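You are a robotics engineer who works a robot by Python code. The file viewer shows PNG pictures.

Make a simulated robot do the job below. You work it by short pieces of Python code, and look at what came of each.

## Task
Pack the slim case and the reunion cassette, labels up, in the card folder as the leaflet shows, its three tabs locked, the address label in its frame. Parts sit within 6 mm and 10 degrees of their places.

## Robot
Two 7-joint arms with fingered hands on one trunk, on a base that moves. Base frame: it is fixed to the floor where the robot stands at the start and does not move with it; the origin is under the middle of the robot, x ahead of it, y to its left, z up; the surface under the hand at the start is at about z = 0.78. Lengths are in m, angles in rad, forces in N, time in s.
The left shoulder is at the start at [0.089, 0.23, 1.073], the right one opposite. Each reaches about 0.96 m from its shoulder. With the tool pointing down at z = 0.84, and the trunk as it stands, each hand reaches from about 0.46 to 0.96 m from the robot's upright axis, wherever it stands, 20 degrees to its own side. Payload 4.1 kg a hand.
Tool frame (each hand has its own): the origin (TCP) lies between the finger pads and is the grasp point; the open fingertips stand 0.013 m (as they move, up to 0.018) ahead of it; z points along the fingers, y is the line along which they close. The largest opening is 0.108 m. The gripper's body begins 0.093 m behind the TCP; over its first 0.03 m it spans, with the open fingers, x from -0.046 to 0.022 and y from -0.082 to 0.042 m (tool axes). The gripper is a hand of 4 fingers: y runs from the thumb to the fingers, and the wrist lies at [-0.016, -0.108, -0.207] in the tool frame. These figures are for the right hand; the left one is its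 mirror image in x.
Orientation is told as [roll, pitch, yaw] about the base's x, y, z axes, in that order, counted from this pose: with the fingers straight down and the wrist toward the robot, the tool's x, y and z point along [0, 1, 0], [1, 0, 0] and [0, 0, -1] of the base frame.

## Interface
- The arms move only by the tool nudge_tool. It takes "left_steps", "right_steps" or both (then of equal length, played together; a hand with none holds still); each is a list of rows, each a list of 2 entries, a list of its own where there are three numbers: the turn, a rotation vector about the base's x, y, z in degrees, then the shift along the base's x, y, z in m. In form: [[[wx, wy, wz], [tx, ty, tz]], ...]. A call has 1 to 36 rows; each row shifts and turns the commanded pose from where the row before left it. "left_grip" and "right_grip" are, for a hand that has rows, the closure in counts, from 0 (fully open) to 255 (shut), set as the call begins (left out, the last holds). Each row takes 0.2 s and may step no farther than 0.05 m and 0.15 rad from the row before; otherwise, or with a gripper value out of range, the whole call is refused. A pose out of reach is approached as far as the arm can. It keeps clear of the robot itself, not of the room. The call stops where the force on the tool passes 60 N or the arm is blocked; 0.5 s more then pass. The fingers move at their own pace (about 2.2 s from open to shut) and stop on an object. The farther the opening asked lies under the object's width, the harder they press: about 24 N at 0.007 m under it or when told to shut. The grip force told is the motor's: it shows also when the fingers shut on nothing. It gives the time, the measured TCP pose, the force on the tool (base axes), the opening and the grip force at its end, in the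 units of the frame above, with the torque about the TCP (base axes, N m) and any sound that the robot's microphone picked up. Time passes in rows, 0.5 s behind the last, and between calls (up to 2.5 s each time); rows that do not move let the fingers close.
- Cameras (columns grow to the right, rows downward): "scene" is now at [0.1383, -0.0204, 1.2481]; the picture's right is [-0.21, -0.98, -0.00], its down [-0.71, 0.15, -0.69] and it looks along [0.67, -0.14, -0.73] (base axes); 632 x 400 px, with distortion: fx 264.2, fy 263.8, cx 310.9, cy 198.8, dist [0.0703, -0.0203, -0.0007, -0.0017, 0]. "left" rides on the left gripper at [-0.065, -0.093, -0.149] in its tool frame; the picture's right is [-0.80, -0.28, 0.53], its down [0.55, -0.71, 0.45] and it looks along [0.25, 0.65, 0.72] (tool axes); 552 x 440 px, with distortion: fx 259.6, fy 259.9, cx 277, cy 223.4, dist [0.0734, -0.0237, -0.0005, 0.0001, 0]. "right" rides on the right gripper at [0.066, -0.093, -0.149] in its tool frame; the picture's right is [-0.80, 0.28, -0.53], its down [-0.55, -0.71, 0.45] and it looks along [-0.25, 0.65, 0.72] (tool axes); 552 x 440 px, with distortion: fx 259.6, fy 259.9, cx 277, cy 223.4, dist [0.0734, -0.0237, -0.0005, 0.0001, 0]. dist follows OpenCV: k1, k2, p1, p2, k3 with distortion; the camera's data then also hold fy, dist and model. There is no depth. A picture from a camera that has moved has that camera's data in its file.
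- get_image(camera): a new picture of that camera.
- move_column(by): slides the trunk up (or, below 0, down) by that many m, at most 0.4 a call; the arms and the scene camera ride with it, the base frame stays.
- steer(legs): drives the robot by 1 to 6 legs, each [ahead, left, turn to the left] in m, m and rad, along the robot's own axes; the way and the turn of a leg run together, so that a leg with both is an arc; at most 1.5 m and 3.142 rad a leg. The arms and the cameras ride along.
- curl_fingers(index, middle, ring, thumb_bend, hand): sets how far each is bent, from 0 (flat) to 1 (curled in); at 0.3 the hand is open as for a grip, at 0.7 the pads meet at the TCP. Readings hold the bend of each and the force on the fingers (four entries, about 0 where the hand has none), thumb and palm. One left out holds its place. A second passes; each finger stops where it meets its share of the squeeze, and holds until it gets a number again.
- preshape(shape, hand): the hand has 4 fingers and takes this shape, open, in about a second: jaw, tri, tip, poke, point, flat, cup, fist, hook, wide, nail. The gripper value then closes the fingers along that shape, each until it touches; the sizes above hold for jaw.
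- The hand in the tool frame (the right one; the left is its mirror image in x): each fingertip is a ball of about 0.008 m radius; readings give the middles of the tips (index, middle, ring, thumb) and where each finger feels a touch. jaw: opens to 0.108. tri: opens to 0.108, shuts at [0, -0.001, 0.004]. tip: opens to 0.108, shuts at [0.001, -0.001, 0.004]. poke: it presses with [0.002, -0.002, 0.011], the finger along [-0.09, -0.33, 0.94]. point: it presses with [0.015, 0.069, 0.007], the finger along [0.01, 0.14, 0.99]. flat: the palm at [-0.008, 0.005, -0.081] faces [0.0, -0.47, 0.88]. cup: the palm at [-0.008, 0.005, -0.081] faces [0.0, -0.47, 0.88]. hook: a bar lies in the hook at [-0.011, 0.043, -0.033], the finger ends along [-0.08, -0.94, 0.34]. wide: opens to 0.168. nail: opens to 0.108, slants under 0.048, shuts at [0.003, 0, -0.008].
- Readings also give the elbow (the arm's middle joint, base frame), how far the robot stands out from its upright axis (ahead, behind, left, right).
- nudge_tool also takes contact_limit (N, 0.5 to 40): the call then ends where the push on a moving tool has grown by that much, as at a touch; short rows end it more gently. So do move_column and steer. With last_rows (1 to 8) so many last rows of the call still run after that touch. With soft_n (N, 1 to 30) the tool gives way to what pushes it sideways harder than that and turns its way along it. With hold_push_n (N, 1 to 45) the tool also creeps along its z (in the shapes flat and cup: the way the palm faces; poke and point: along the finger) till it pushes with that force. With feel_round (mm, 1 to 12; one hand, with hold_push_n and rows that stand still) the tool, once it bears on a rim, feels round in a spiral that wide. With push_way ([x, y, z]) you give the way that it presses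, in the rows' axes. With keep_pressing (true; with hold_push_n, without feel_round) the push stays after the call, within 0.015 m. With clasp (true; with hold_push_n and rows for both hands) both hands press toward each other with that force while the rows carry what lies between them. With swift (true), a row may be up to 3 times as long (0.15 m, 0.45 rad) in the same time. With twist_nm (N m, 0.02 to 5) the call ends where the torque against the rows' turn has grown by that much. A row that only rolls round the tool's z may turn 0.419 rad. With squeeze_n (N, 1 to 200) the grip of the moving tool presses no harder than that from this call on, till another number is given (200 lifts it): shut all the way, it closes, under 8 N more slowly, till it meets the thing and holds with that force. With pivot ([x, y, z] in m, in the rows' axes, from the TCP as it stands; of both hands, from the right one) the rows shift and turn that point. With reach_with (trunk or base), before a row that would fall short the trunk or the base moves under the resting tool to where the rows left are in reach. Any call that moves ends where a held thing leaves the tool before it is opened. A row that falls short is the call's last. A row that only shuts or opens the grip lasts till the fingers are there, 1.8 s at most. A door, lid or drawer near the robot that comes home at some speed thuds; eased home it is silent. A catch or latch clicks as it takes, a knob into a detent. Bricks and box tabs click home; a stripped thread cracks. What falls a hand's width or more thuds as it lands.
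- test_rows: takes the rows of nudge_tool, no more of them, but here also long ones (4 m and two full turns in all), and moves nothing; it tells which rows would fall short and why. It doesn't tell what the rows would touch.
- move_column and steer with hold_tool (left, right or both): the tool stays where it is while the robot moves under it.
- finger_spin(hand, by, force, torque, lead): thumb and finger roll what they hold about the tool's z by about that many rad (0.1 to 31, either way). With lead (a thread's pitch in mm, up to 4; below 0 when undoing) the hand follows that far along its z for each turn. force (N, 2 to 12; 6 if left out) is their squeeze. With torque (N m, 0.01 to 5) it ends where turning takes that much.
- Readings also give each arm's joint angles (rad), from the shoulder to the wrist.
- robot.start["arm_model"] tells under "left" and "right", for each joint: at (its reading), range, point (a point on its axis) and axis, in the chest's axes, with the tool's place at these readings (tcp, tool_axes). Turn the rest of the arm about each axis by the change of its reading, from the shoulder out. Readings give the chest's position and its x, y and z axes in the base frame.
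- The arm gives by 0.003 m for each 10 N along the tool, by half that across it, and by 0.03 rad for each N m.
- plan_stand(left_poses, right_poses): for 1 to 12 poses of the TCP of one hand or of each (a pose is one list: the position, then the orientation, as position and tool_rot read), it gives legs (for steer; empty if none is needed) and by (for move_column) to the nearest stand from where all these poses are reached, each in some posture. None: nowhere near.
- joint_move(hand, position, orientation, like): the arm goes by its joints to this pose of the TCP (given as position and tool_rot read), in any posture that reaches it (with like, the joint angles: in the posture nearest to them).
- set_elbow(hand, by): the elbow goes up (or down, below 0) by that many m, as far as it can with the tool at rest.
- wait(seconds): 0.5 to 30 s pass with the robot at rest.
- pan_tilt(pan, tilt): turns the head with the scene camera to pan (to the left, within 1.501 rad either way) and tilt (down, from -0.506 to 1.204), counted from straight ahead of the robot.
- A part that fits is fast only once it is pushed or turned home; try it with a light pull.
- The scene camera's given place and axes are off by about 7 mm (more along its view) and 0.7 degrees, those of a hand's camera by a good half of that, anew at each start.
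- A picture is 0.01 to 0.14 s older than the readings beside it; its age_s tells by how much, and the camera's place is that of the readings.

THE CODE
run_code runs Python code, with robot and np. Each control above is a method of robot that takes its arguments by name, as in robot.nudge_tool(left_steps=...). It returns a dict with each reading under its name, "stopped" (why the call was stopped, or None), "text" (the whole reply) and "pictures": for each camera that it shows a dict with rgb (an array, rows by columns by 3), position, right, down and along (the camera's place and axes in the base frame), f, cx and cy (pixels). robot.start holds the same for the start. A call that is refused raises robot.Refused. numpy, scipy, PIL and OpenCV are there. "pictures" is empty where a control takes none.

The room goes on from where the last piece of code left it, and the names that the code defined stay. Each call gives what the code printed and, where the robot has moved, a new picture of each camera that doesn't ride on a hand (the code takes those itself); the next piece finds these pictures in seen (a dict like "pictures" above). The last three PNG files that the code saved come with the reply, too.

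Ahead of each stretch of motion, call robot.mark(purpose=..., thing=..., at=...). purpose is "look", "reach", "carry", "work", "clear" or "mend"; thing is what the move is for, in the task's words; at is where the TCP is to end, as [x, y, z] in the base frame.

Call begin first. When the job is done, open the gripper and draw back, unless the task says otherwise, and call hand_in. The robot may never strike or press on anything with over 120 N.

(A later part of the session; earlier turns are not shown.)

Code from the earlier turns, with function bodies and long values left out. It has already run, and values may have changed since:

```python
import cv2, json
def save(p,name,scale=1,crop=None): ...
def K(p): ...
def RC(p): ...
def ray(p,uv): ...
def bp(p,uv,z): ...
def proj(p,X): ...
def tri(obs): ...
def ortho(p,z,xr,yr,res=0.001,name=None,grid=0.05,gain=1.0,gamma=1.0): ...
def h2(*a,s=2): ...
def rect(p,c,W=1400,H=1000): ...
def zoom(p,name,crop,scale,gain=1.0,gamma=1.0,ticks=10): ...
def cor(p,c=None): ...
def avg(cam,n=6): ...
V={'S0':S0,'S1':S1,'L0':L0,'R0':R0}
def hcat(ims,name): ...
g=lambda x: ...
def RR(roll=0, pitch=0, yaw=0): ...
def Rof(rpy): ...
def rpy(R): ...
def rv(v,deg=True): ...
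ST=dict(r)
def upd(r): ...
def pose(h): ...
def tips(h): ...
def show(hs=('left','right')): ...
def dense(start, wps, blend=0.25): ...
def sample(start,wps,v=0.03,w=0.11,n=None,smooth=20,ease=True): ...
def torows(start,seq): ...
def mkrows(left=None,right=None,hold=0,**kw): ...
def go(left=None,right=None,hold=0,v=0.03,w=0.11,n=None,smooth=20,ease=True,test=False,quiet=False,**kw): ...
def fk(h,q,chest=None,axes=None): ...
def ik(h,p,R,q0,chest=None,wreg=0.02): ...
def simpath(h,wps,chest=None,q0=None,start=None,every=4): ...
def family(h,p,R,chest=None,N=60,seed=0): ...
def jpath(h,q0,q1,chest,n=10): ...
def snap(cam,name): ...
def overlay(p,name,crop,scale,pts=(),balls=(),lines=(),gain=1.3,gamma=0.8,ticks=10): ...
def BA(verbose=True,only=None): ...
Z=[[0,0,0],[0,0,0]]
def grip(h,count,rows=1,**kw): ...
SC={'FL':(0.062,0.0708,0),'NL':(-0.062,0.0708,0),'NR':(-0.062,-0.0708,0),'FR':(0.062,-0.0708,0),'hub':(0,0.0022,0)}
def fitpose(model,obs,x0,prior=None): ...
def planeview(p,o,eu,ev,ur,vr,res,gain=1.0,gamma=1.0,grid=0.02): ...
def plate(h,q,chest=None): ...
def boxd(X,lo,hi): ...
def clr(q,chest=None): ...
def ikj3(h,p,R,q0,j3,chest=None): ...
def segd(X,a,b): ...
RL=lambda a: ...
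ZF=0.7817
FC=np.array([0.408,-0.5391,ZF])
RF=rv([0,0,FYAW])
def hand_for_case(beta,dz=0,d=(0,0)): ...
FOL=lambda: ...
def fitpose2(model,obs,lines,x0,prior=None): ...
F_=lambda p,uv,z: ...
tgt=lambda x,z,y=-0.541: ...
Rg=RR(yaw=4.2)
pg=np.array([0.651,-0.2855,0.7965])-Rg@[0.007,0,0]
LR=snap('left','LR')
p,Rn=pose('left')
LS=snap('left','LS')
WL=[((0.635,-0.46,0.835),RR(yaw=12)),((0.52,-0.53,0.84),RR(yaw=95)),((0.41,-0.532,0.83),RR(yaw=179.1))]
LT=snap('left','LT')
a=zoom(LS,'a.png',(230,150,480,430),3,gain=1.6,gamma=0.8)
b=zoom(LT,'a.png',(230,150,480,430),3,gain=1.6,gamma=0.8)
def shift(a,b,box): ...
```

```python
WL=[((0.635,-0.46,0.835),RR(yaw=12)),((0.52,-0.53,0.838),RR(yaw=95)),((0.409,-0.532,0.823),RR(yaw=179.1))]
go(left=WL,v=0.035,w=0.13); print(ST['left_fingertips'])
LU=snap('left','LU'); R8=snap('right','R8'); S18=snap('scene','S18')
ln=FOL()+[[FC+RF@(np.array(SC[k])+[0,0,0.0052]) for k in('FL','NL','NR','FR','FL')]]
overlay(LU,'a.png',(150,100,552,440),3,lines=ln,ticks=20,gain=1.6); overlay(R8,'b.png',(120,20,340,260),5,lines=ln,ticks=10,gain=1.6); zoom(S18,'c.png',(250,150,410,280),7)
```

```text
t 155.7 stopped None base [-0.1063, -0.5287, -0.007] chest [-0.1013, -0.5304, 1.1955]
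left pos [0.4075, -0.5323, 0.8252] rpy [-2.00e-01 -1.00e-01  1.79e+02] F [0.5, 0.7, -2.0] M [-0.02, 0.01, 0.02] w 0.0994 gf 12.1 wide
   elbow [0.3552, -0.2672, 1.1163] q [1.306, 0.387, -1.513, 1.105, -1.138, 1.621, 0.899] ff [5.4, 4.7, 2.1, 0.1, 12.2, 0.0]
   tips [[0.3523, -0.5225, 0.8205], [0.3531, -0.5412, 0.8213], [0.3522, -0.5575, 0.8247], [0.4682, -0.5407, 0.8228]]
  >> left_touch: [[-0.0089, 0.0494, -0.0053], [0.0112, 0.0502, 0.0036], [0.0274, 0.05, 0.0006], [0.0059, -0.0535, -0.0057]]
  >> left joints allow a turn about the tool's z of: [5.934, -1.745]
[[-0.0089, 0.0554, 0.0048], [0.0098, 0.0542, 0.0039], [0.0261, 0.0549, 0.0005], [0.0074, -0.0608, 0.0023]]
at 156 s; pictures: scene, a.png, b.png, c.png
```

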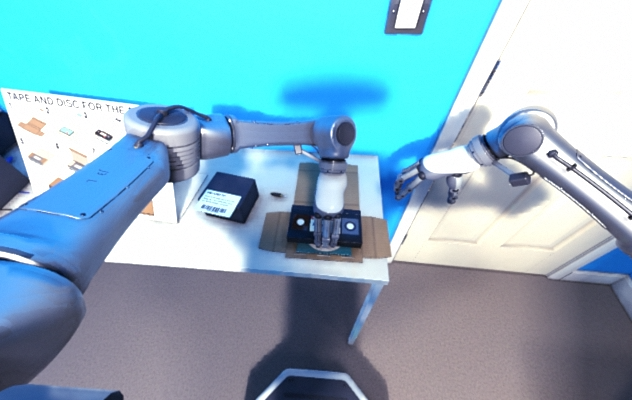

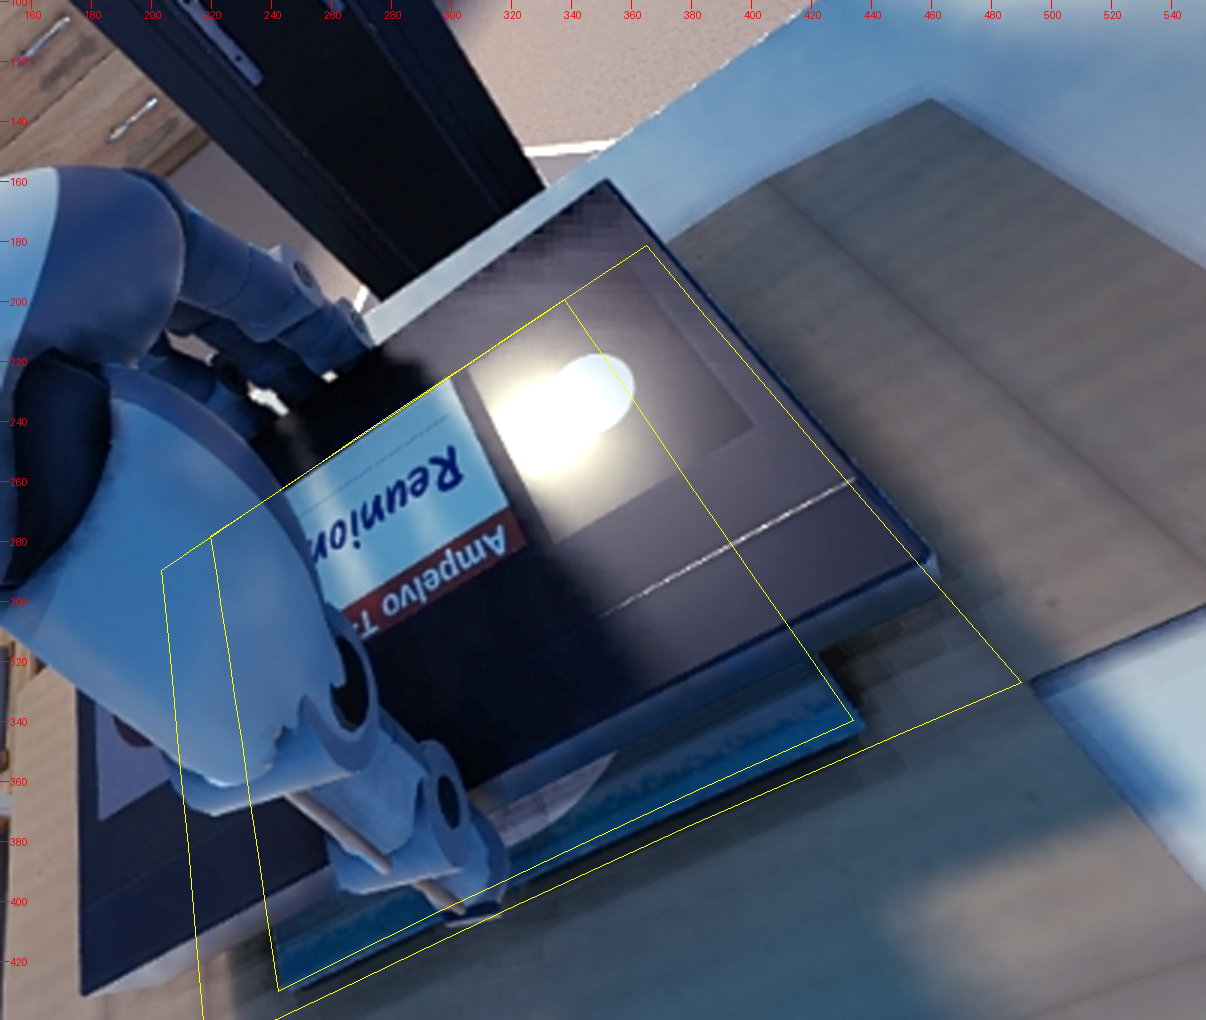

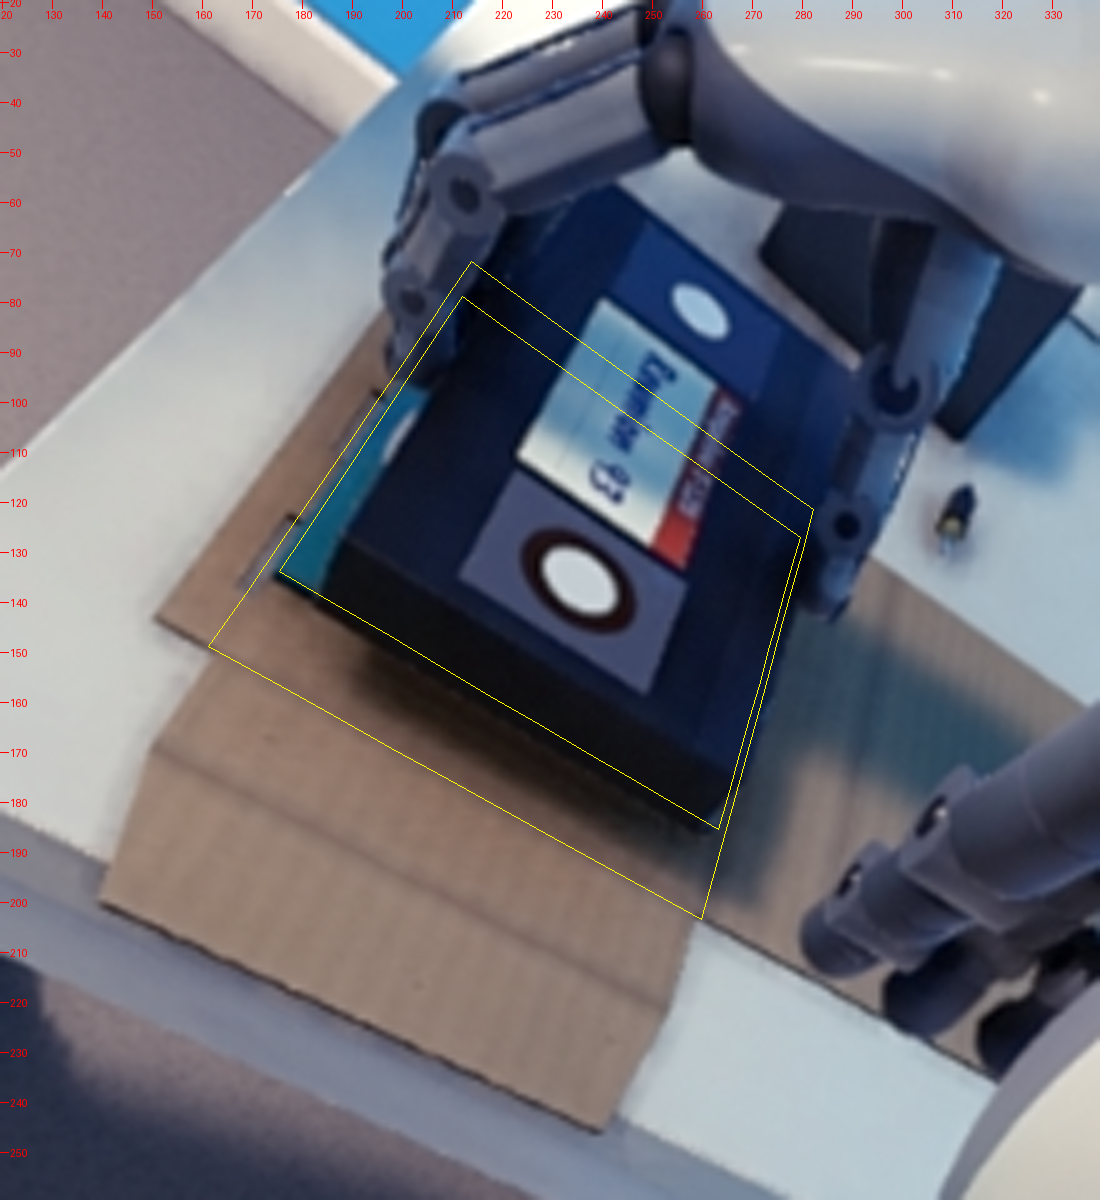

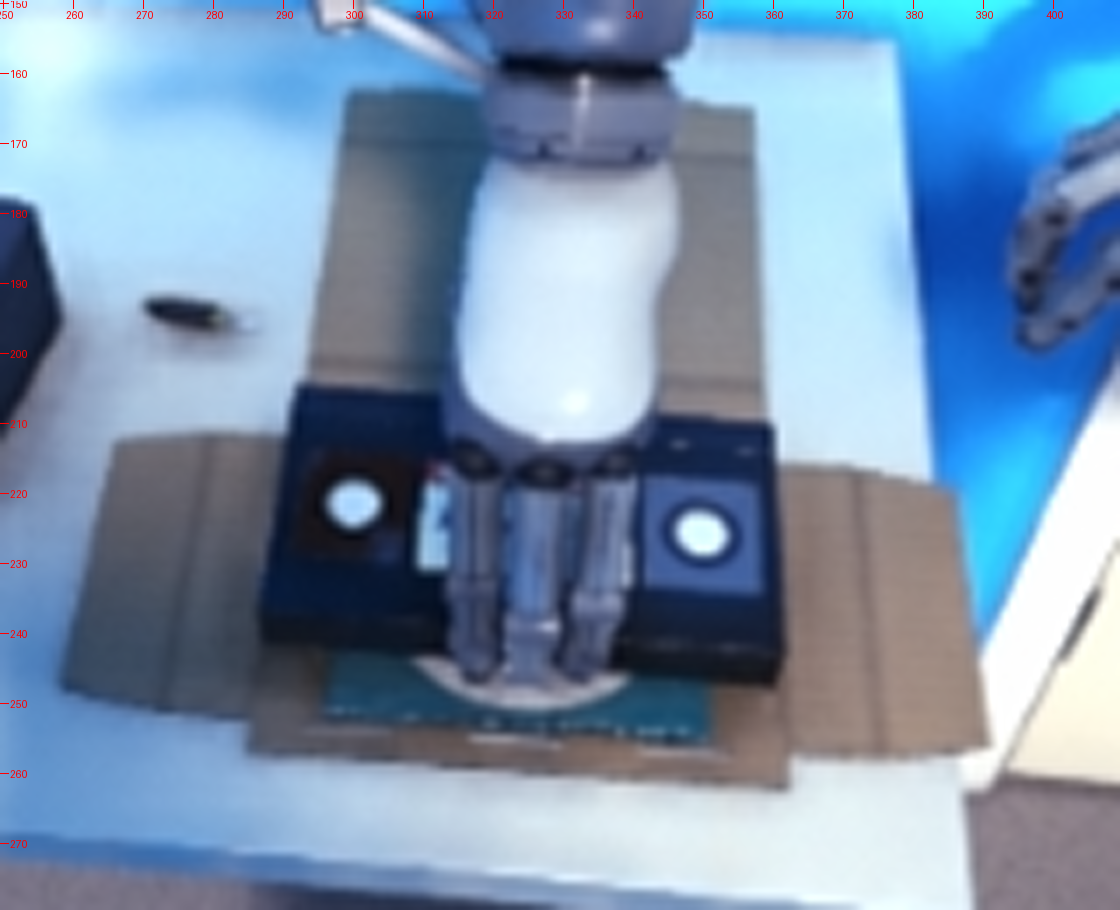

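```python
import inspect
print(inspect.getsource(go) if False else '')
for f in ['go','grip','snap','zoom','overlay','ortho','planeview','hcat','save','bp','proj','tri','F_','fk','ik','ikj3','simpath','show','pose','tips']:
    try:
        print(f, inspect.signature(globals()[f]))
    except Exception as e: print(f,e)
show('left'); show('right')
print(list(V.keys()))
```

```text
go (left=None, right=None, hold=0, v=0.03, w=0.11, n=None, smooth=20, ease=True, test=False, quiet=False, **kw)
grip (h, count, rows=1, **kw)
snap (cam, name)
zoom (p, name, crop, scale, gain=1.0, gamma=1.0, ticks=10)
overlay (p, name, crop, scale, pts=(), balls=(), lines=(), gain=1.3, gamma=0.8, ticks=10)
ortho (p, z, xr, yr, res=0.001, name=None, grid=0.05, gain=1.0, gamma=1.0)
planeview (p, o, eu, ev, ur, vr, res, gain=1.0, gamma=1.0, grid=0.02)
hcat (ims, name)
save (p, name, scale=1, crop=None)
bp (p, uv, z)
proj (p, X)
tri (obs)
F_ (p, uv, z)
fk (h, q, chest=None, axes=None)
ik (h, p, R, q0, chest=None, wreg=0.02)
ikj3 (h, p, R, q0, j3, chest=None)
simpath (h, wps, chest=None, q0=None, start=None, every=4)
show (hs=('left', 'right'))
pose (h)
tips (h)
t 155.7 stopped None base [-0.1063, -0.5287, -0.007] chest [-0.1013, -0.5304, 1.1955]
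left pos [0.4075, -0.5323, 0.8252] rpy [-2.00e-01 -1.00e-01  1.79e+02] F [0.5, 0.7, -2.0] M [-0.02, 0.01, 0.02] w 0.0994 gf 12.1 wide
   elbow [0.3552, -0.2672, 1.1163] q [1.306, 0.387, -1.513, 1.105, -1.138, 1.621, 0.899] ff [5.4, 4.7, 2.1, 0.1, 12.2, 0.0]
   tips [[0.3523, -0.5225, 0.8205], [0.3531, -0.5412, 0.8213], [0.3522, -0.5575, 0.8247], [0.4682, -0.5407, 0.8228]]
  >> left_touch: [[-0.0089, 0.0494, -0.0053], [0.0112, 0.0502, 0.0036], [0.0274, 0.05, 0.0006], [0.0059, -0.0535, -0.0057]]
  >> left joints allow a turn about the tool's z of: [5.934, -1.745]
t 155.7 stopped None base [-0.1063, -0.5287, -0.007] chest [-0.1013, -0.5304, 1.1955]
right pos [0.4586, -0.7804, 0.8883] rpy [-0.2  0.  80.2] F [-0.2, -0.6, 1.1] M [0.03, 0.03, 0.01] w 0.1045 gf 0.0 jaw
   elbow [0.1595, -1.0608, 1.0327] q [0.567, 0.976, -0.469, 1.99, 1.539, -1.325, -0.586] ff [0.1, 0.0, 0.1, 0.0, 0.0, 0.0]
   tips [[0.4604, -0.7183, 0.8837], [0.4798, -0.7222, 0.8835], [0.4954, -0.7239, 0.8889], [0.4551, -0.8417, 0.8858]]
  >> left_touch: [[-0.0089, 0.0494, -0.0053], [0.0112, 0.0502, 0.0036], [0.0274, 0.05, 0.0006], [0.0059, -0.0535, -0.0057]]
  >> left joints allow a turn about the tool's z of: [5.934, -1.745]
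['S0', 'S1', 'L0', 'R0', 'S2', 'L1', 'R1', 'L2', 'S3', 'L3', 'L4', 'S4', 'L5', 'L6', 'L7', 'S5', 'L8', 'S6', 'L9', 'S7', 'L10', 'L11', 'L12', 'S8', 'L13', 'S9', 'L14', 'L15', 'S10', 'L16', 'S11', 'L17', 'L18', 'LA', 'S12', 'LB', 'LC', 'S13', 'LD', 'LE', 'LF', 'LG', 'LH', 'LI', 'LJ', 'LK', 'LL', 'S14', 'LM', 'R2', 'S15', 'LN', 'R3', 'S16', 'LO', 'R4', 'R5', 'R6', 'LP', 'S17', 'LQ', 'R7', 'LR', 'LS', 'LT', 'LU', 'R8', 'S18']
at 156 s; pictures: none, as the robot has not moved
```

```python
p=snap('left','LV'); q=snap('right','R9'); s=snap('scene','S19')
save(p,'a.png',2); save(q,'b.png',2); save(s,'c.png',2)
```

```text
at 156 s; pictures: a.png, b.png, c.png
```

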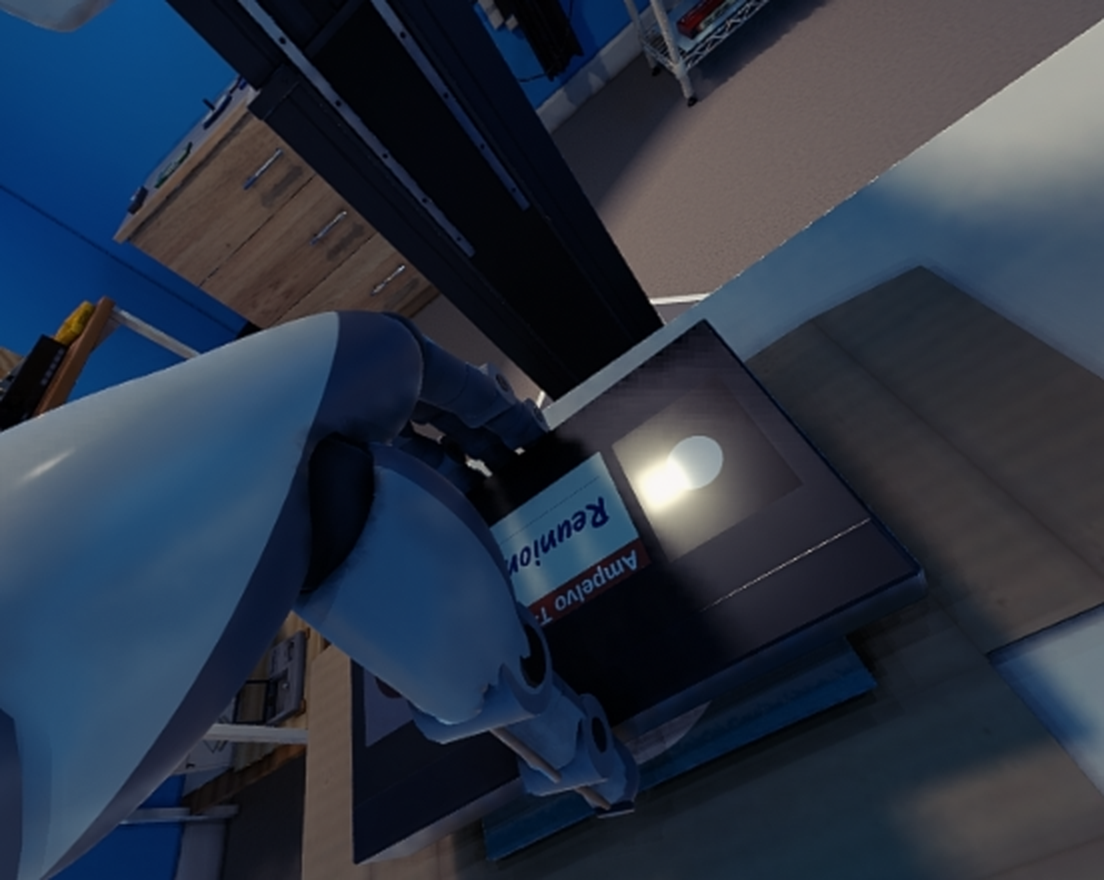

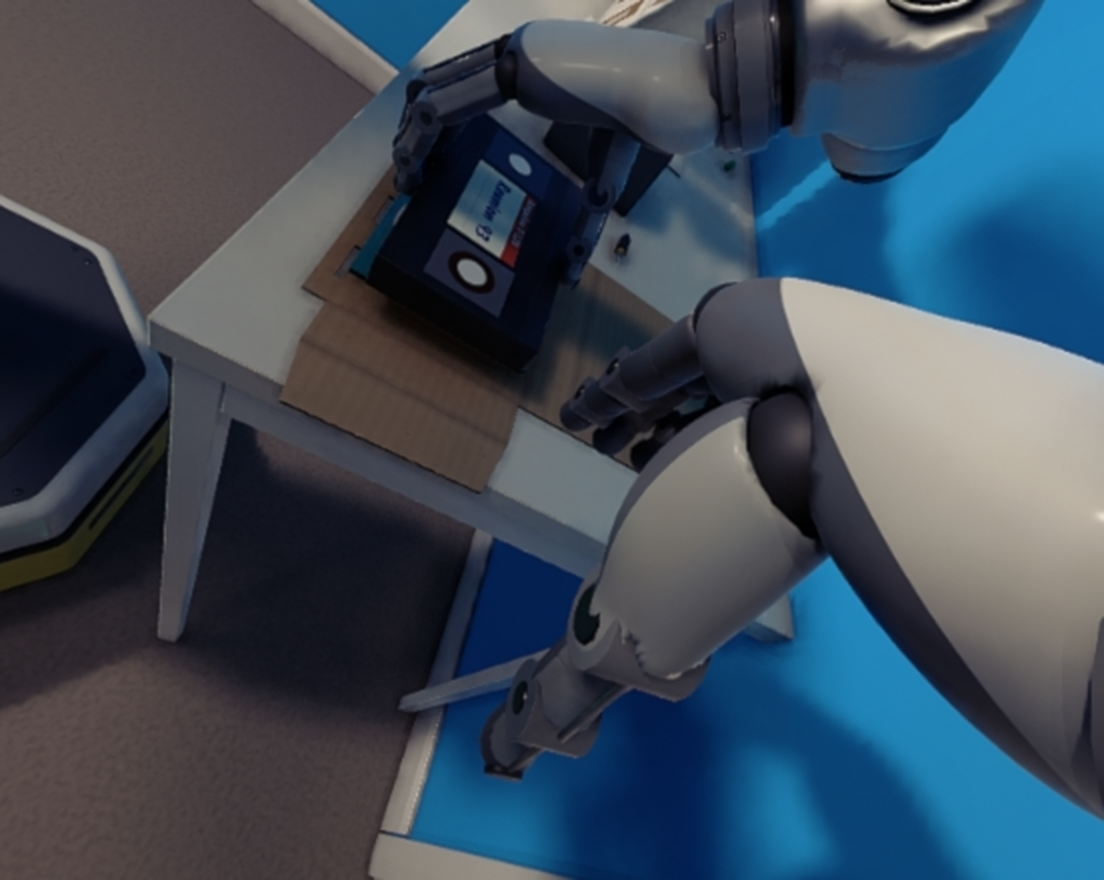

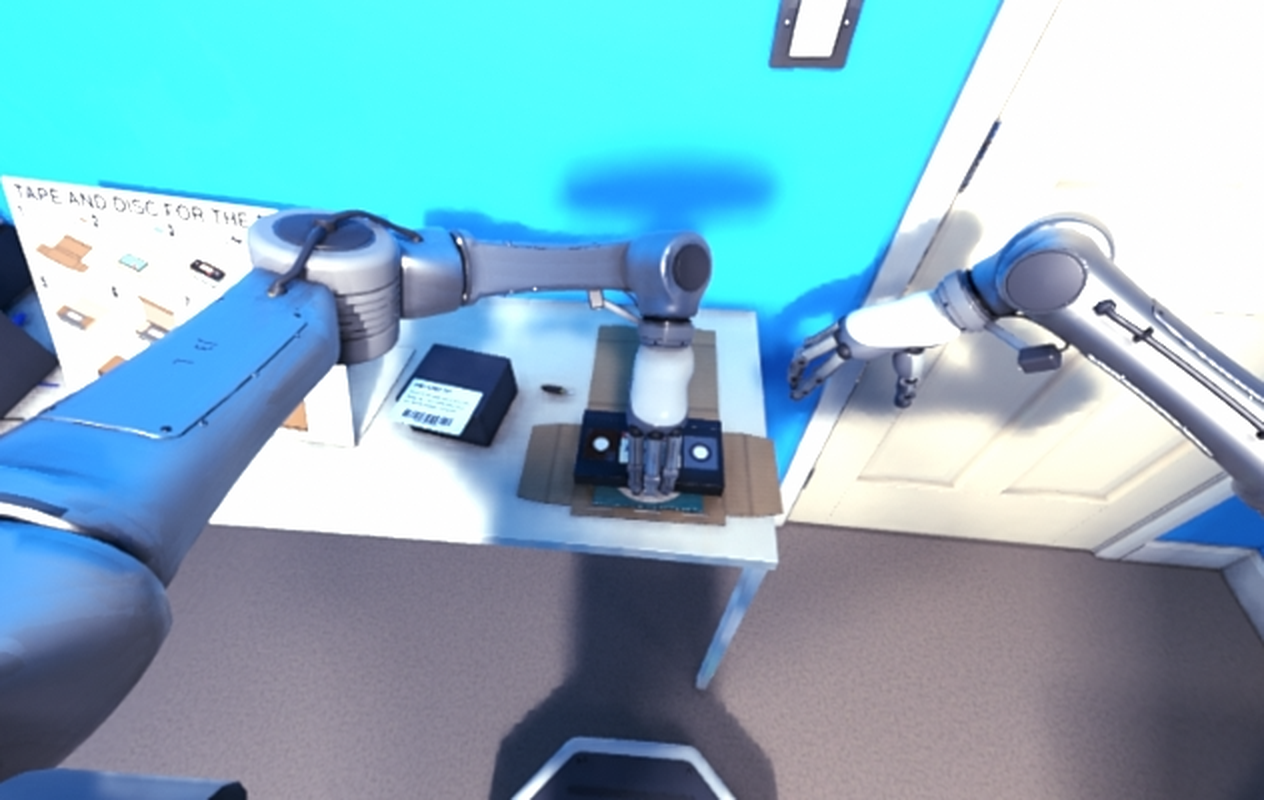

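```python
robot.mark(purpose="carry",thing="reunion cassette",at=[0.4068,-0.5323,0.806])
p0,R0=pose('left')
rows=[[[0,0,0],[-0.0003,0,-0.004]],[[0,0,0],[-0.0003,0,-0.004]],[[0,0,0],[-0.0002,0,-0.004]]]+[[[0,0,0],[0,0,-0.002]]]*7
r=robot.nudge_tool(left_steps=rows,contact_limit=3.5); upd(r); show(('left',))
print(r['text'][:600])
p=snap('left','LW'); q=snap('right','RA'); 
save(p,'a.png',2); save(q,'b.png',3,(100,20,350,270))
```

```text
t 157.9 stopped stopped in row 8 (left hand): the force on the tool changed by as much as was asked; the commanded pose now lies on the row's line, as far along as the tool got base [-0.1063, -0.5288, -0.007] chest [-0.1013, -0.5305, 1.1955]
left pos [0.4081, -0.5331, 0.8073] rpy [-2.00e-01  1.00e-01  1.79e+02] F [-0.4, -0.2, 0.4] M [-0.02, -0.08, 0.05] w 0.1033 gf 11.6 wide
   elbow [0.3567, -0.2731, 1.1079] q [1.286, 0.37, -1.525, 1.073, -1.152, 1.606, 0.874] ff [4.8, 5.3, 1.6, 0.1, 11.9, 0.0]
   tips [[0.3529, -0.5233, 0.8025], [0.3537, -0.542, 0.8033], [0.352, -0.5595, 0.8067], [0.4688, -0.5415, 0.805]]
  >> left_touch: [[-0.0089, 0.0482, -0.0046], [0.0091, 0.0498, 0.0038], [0.0268, 0.0502, 0.0], [0.0061, -0.0533, -0.006]]
  >> left joints allow a turn about the tool's z of: [5.934, -1.745]
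  >> stopped in row 8 (left hand): the force on the tool changed by as much as was asked; the commanded pose now lies on the row's line, as far along as the tool got
t: 157.9
left_position: [0.4081, -0.5331, 0.8073]
left_tool_rot: [-0.004, 0.001, 3.125]
left_contact_force: [-0.4, -0.2, 0.4]
left_moment: [-0.02, -0.08, 0.05]
left_grip_width: 0.1033
left_finger_force: 11.6
left_shape: wide
left_bend: [0.35, 0.35, 0.35, 0.32]
left_finger forces: [4.8, 5.3, 1.6, 0.1, 11.9, 0.0]
left_fingertips: [[-0.0089, 0.0554, 0.0048], [0.0098, 0.0542, 0.0039], [0.0273, 0.0557, 0.0004], [0.0074, -0.0608, 0.0023]]
left_touch: [[-0.0089, 0.0482, -0.0046], [0.0091, 0.0498, 0.0038], [0.0268, 0.0502, 0.0], [0.0061, -0.0533, -0.006]]
left_joint angles: [1.286, 0.37, -1.525, 1.073
at 158 s; pictures: scene, a.png, b.png
```

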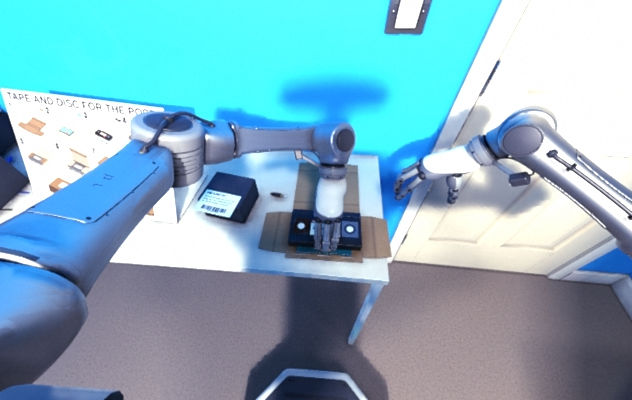

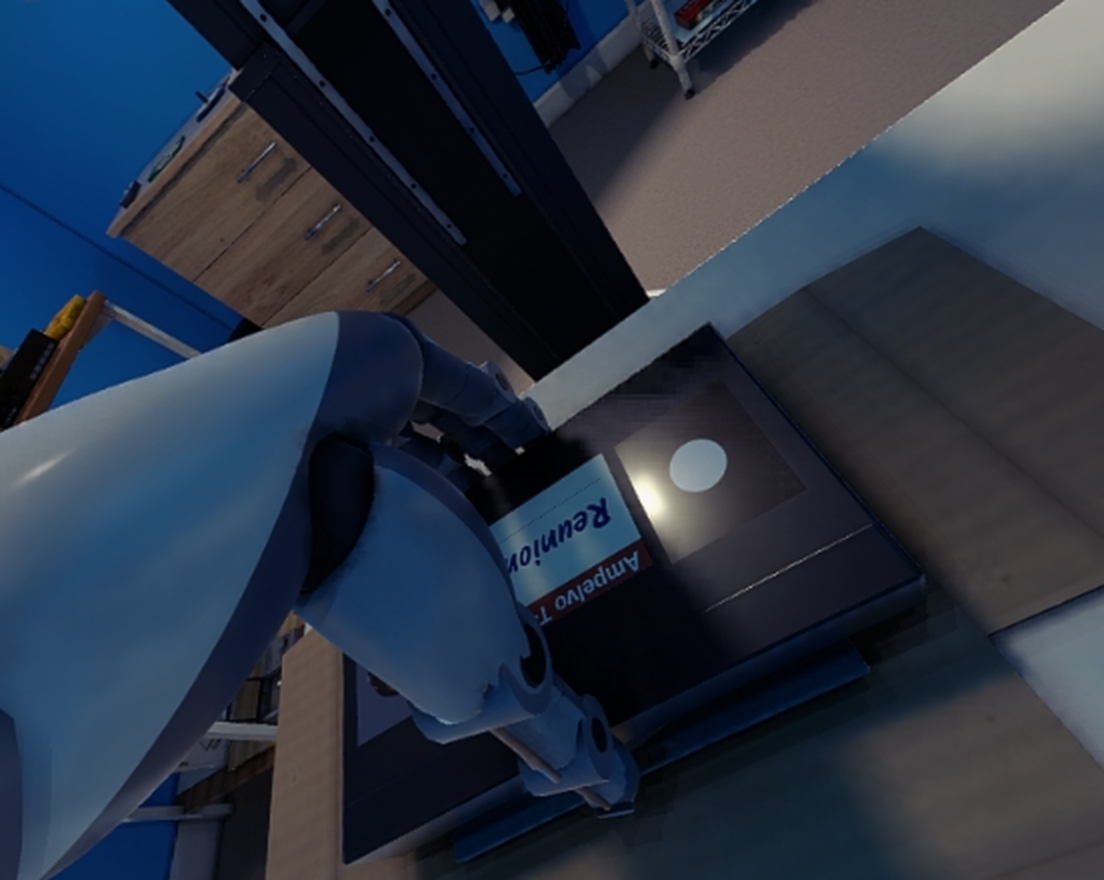

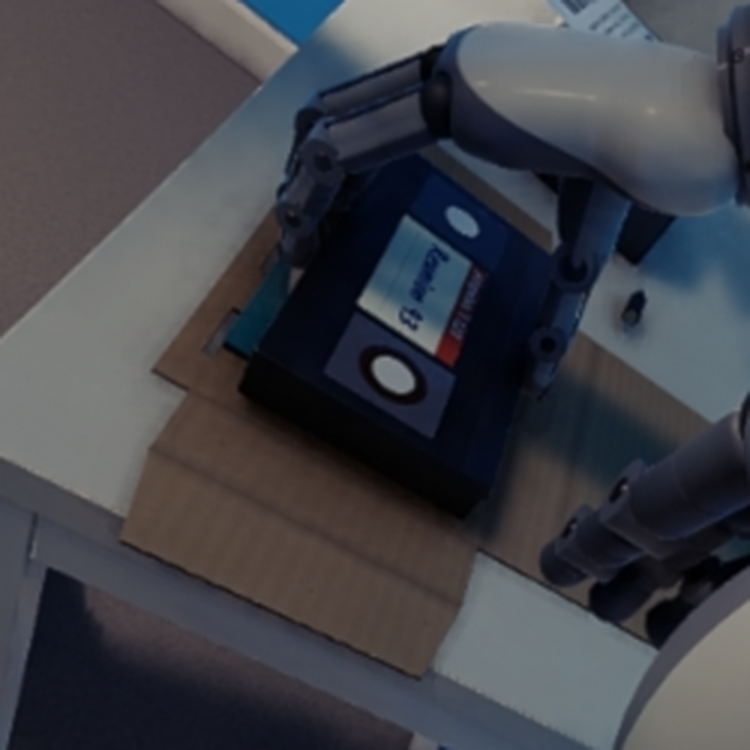

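```python
def FW(x,y,z):  # folder frame -> world ; z above card top
    return np.array(FC)+RF@np.array([x,y,z])
def box_lines(hx,hy,z0,z1,cx=0,cy=0):
    c=[(hx,hy),(-hx,hy),(-hx,-hy),(hx,-hy)]
    L=[]
    for i in range(4):
        a=c[i];b=c[(i+1)%4]
        L.append([FW(cx+a[0],cy+a[1],z1),FW(cx+b[0],cy+b[1],z1)])
        L.append([FW(cx+a[0],cy+a[1],z0),FW(cx+a[0],cy+a[1],z1)])
    return L
print(FOL())
L=box_lines(0.0515,0.0935,0.0052,0.0302)
try:
    overlay(V['LW'],'a.png',(120,90,552,440),3,lines=L+FOL())
    overlay(V['RA'],'b.png',(120,40,330,260),5,lines=L+FOL())
except Exception as e:
    print(e)
```

```text
[[array([ 0.34355217, -0.43977544,  0.7817    ]), array([ 0.47553589, -0.44184881,  0.7817    ]), array([ 0.47244783, -0.63842456,  0.7817    ]), array([ 0.34046411, -0.63635119,  0.7817    ]), array([ 0.34355217, -0.43977544,  0.7817    ])]]
at 158 s; pictures: a.png, b.png
```

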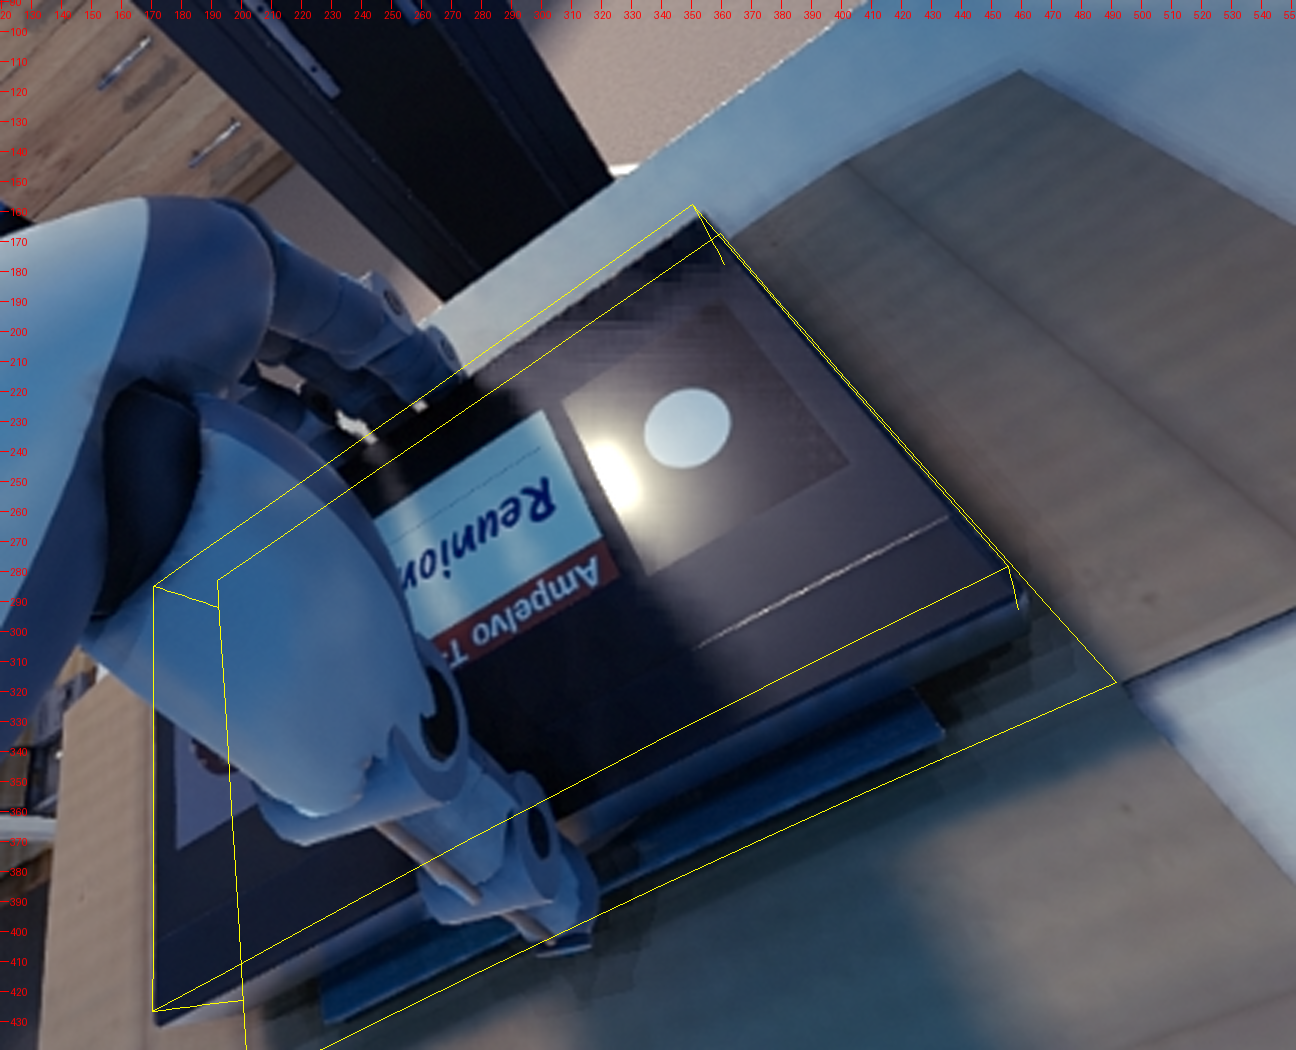

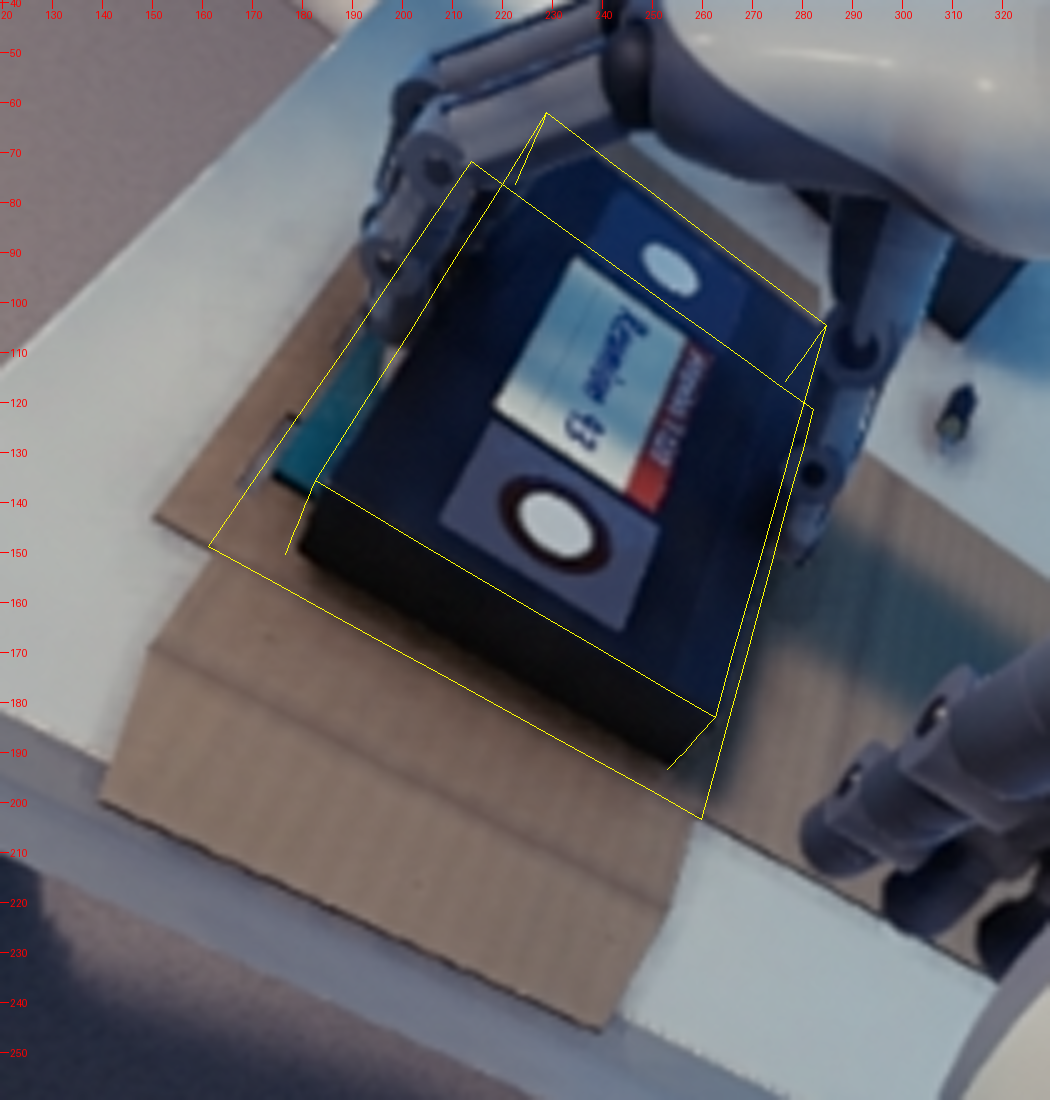

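```python
zt=ZF+0.0302
print(F_(V['LW'],[(354.5,161),(461,287),(172,431)],zt))
print('folder LW',F_(V['LW'],[(495,316.5),(459,113),(401,143)],ZF))
print('slim LW',F_(V['LW'],[(433.5,333),(227.5,429)],ZF+0.0052))
print('folder RA',F_(V['RA'],[(258.5,203),(150,143),(161,149.5),(140,199.5),(239.5,245.5),(149.5,169),(253,221)],ZF))
print('cass RA',F_(V['RA'],[(184.5,136.5),(264,183.5)],zt),F_(V['RA'],[(179.5,149.5),(254,193)],ZF+0.0052))
print('slim RA',F_(V['RA'],[(174,133.5)],ZF+0.0052))
zoom(V['RA'],'a.png',(140,100,290,220),8,gain=2.2,gamma=0.7)
```

```text
[[-0.0465, 0.0941], [0.0557, 0.0927], [0.054, -0.0921]]
folder LW [[0.0663, 0.0996], [-0.0548, 0.1719], [-0.0625, 0.1327]]
slim LW [[0.0631, 0.0714], [0.062, -0.0703]]
folder RA [[0.0641, -0.0989], [-0.0782, -0.099], [-0.0658, -0.0995], [-0.0557, -0.1711], [0.0559, -0.171], [-0.0642, -0.1319], [0.0636, -0.1301]]
cass RA [[-0.0494, -0.0931], [0.0535, -0.0929]] [[-0.0494, -0.0901], [0.0525, -0.0919]]
slim RA [[-0.0633, -0.0717]]
at 158 s; pictures: a.png
```

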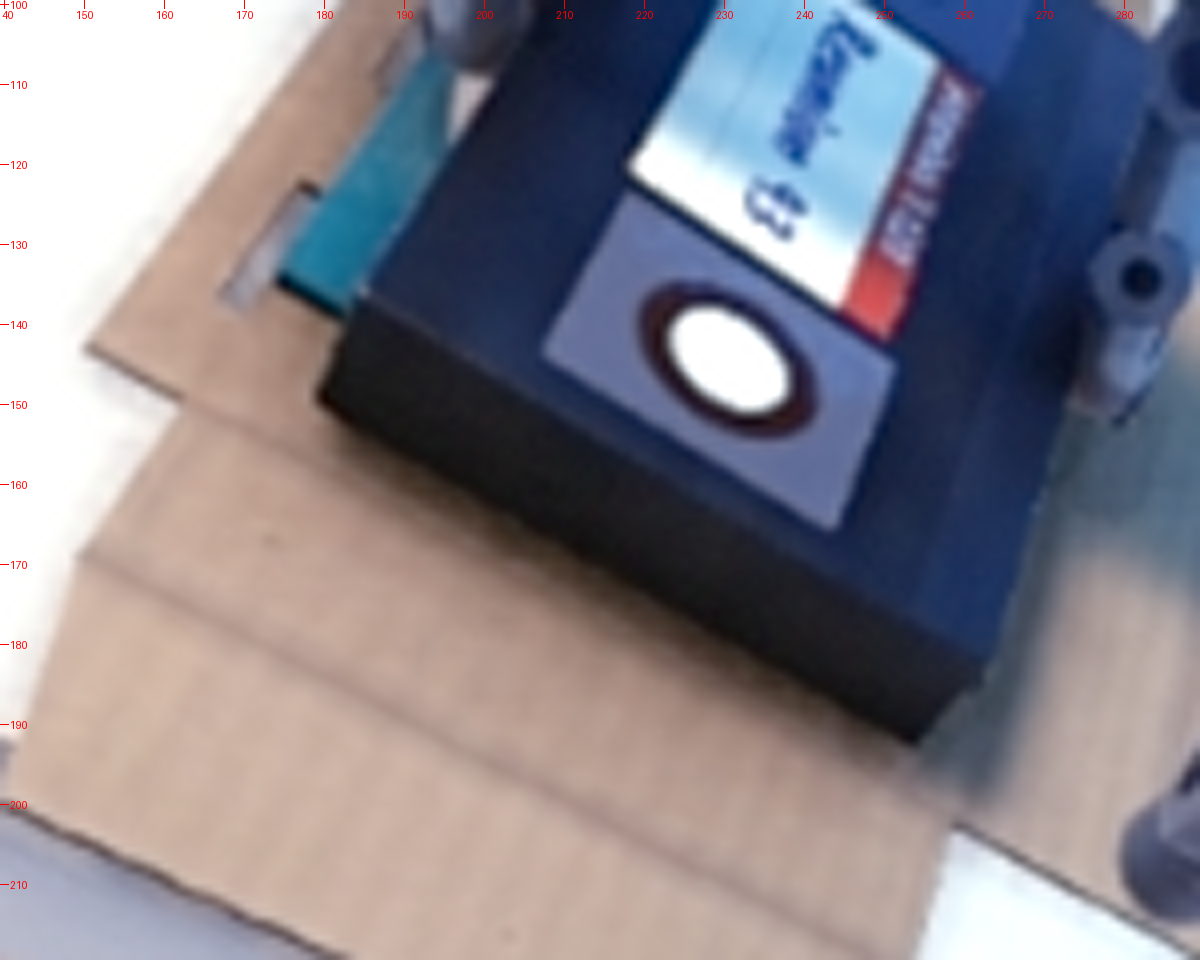

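```python
robot.mark(purpose="carry",thing="reunion cassette",at=[0.4052,-0.5331,0.807])
rows=[[[0,0,0],[-0.0003,0,0.0018]],[[0,0,-0.2],[-0.0022,0,0.0002]],[[0,0,0],[-0.0002,0,-0.001]],[[0,0,0],[0,0,-0.001]],Z]
r=robot.nudge_tool(left_steps=rows); upd(r); show(('left',))
p=snap('left','LX'); q=snap('right','RB')
overlay(V['LX'],'a.png',(120,90,552,440),3,lines=L+FOL())
overlay(V['RB'],'b.png',(120,40,330,260),5,lines=L+FOL(),gain=2,gamma=0.7)
```

```text
t 159.4 stopped None base [-0.1063, -0.5287, -0.007] chest [-0.1013, -0.5304, 1.1956]
left pos [0.4055, -0.5325, 0.8071] rpy [-2.00e-01 -1.00e-01  1.79e+02] F [-0.2, -0.1, -0.7] M [-0.05, -0.06, 0.03] w 0.1032 gf 12.1 wide
   elbow [0.3547, -0.2689, 1.1061] q [1.285, 0.372, -1.525, 1.082, -1.152, 1.604, 0.881] ff [4.6, 5.4, 1.7, 0.0, 11.5, 0.0]
   tips [[0.3503, -0.5227, 0.8024], [0.3511, -0.5414, 0.8032], [0.3494, -0.5589, 0.8066], [0.4662, -0.5409, 0.8047]]
  >> left_touch: [[-0.0091, 0.0494, -0.0048], [0.0097, 0.0504, 0.0037], [0.0268, 0.0508, 0.0006], [0.0056, -0.0534, -0.0051]]
  >> left joints allow a turn about the tool's z of: [5.934, -1.745]
at 159 s; pictures: scene, a.png, b.png
```

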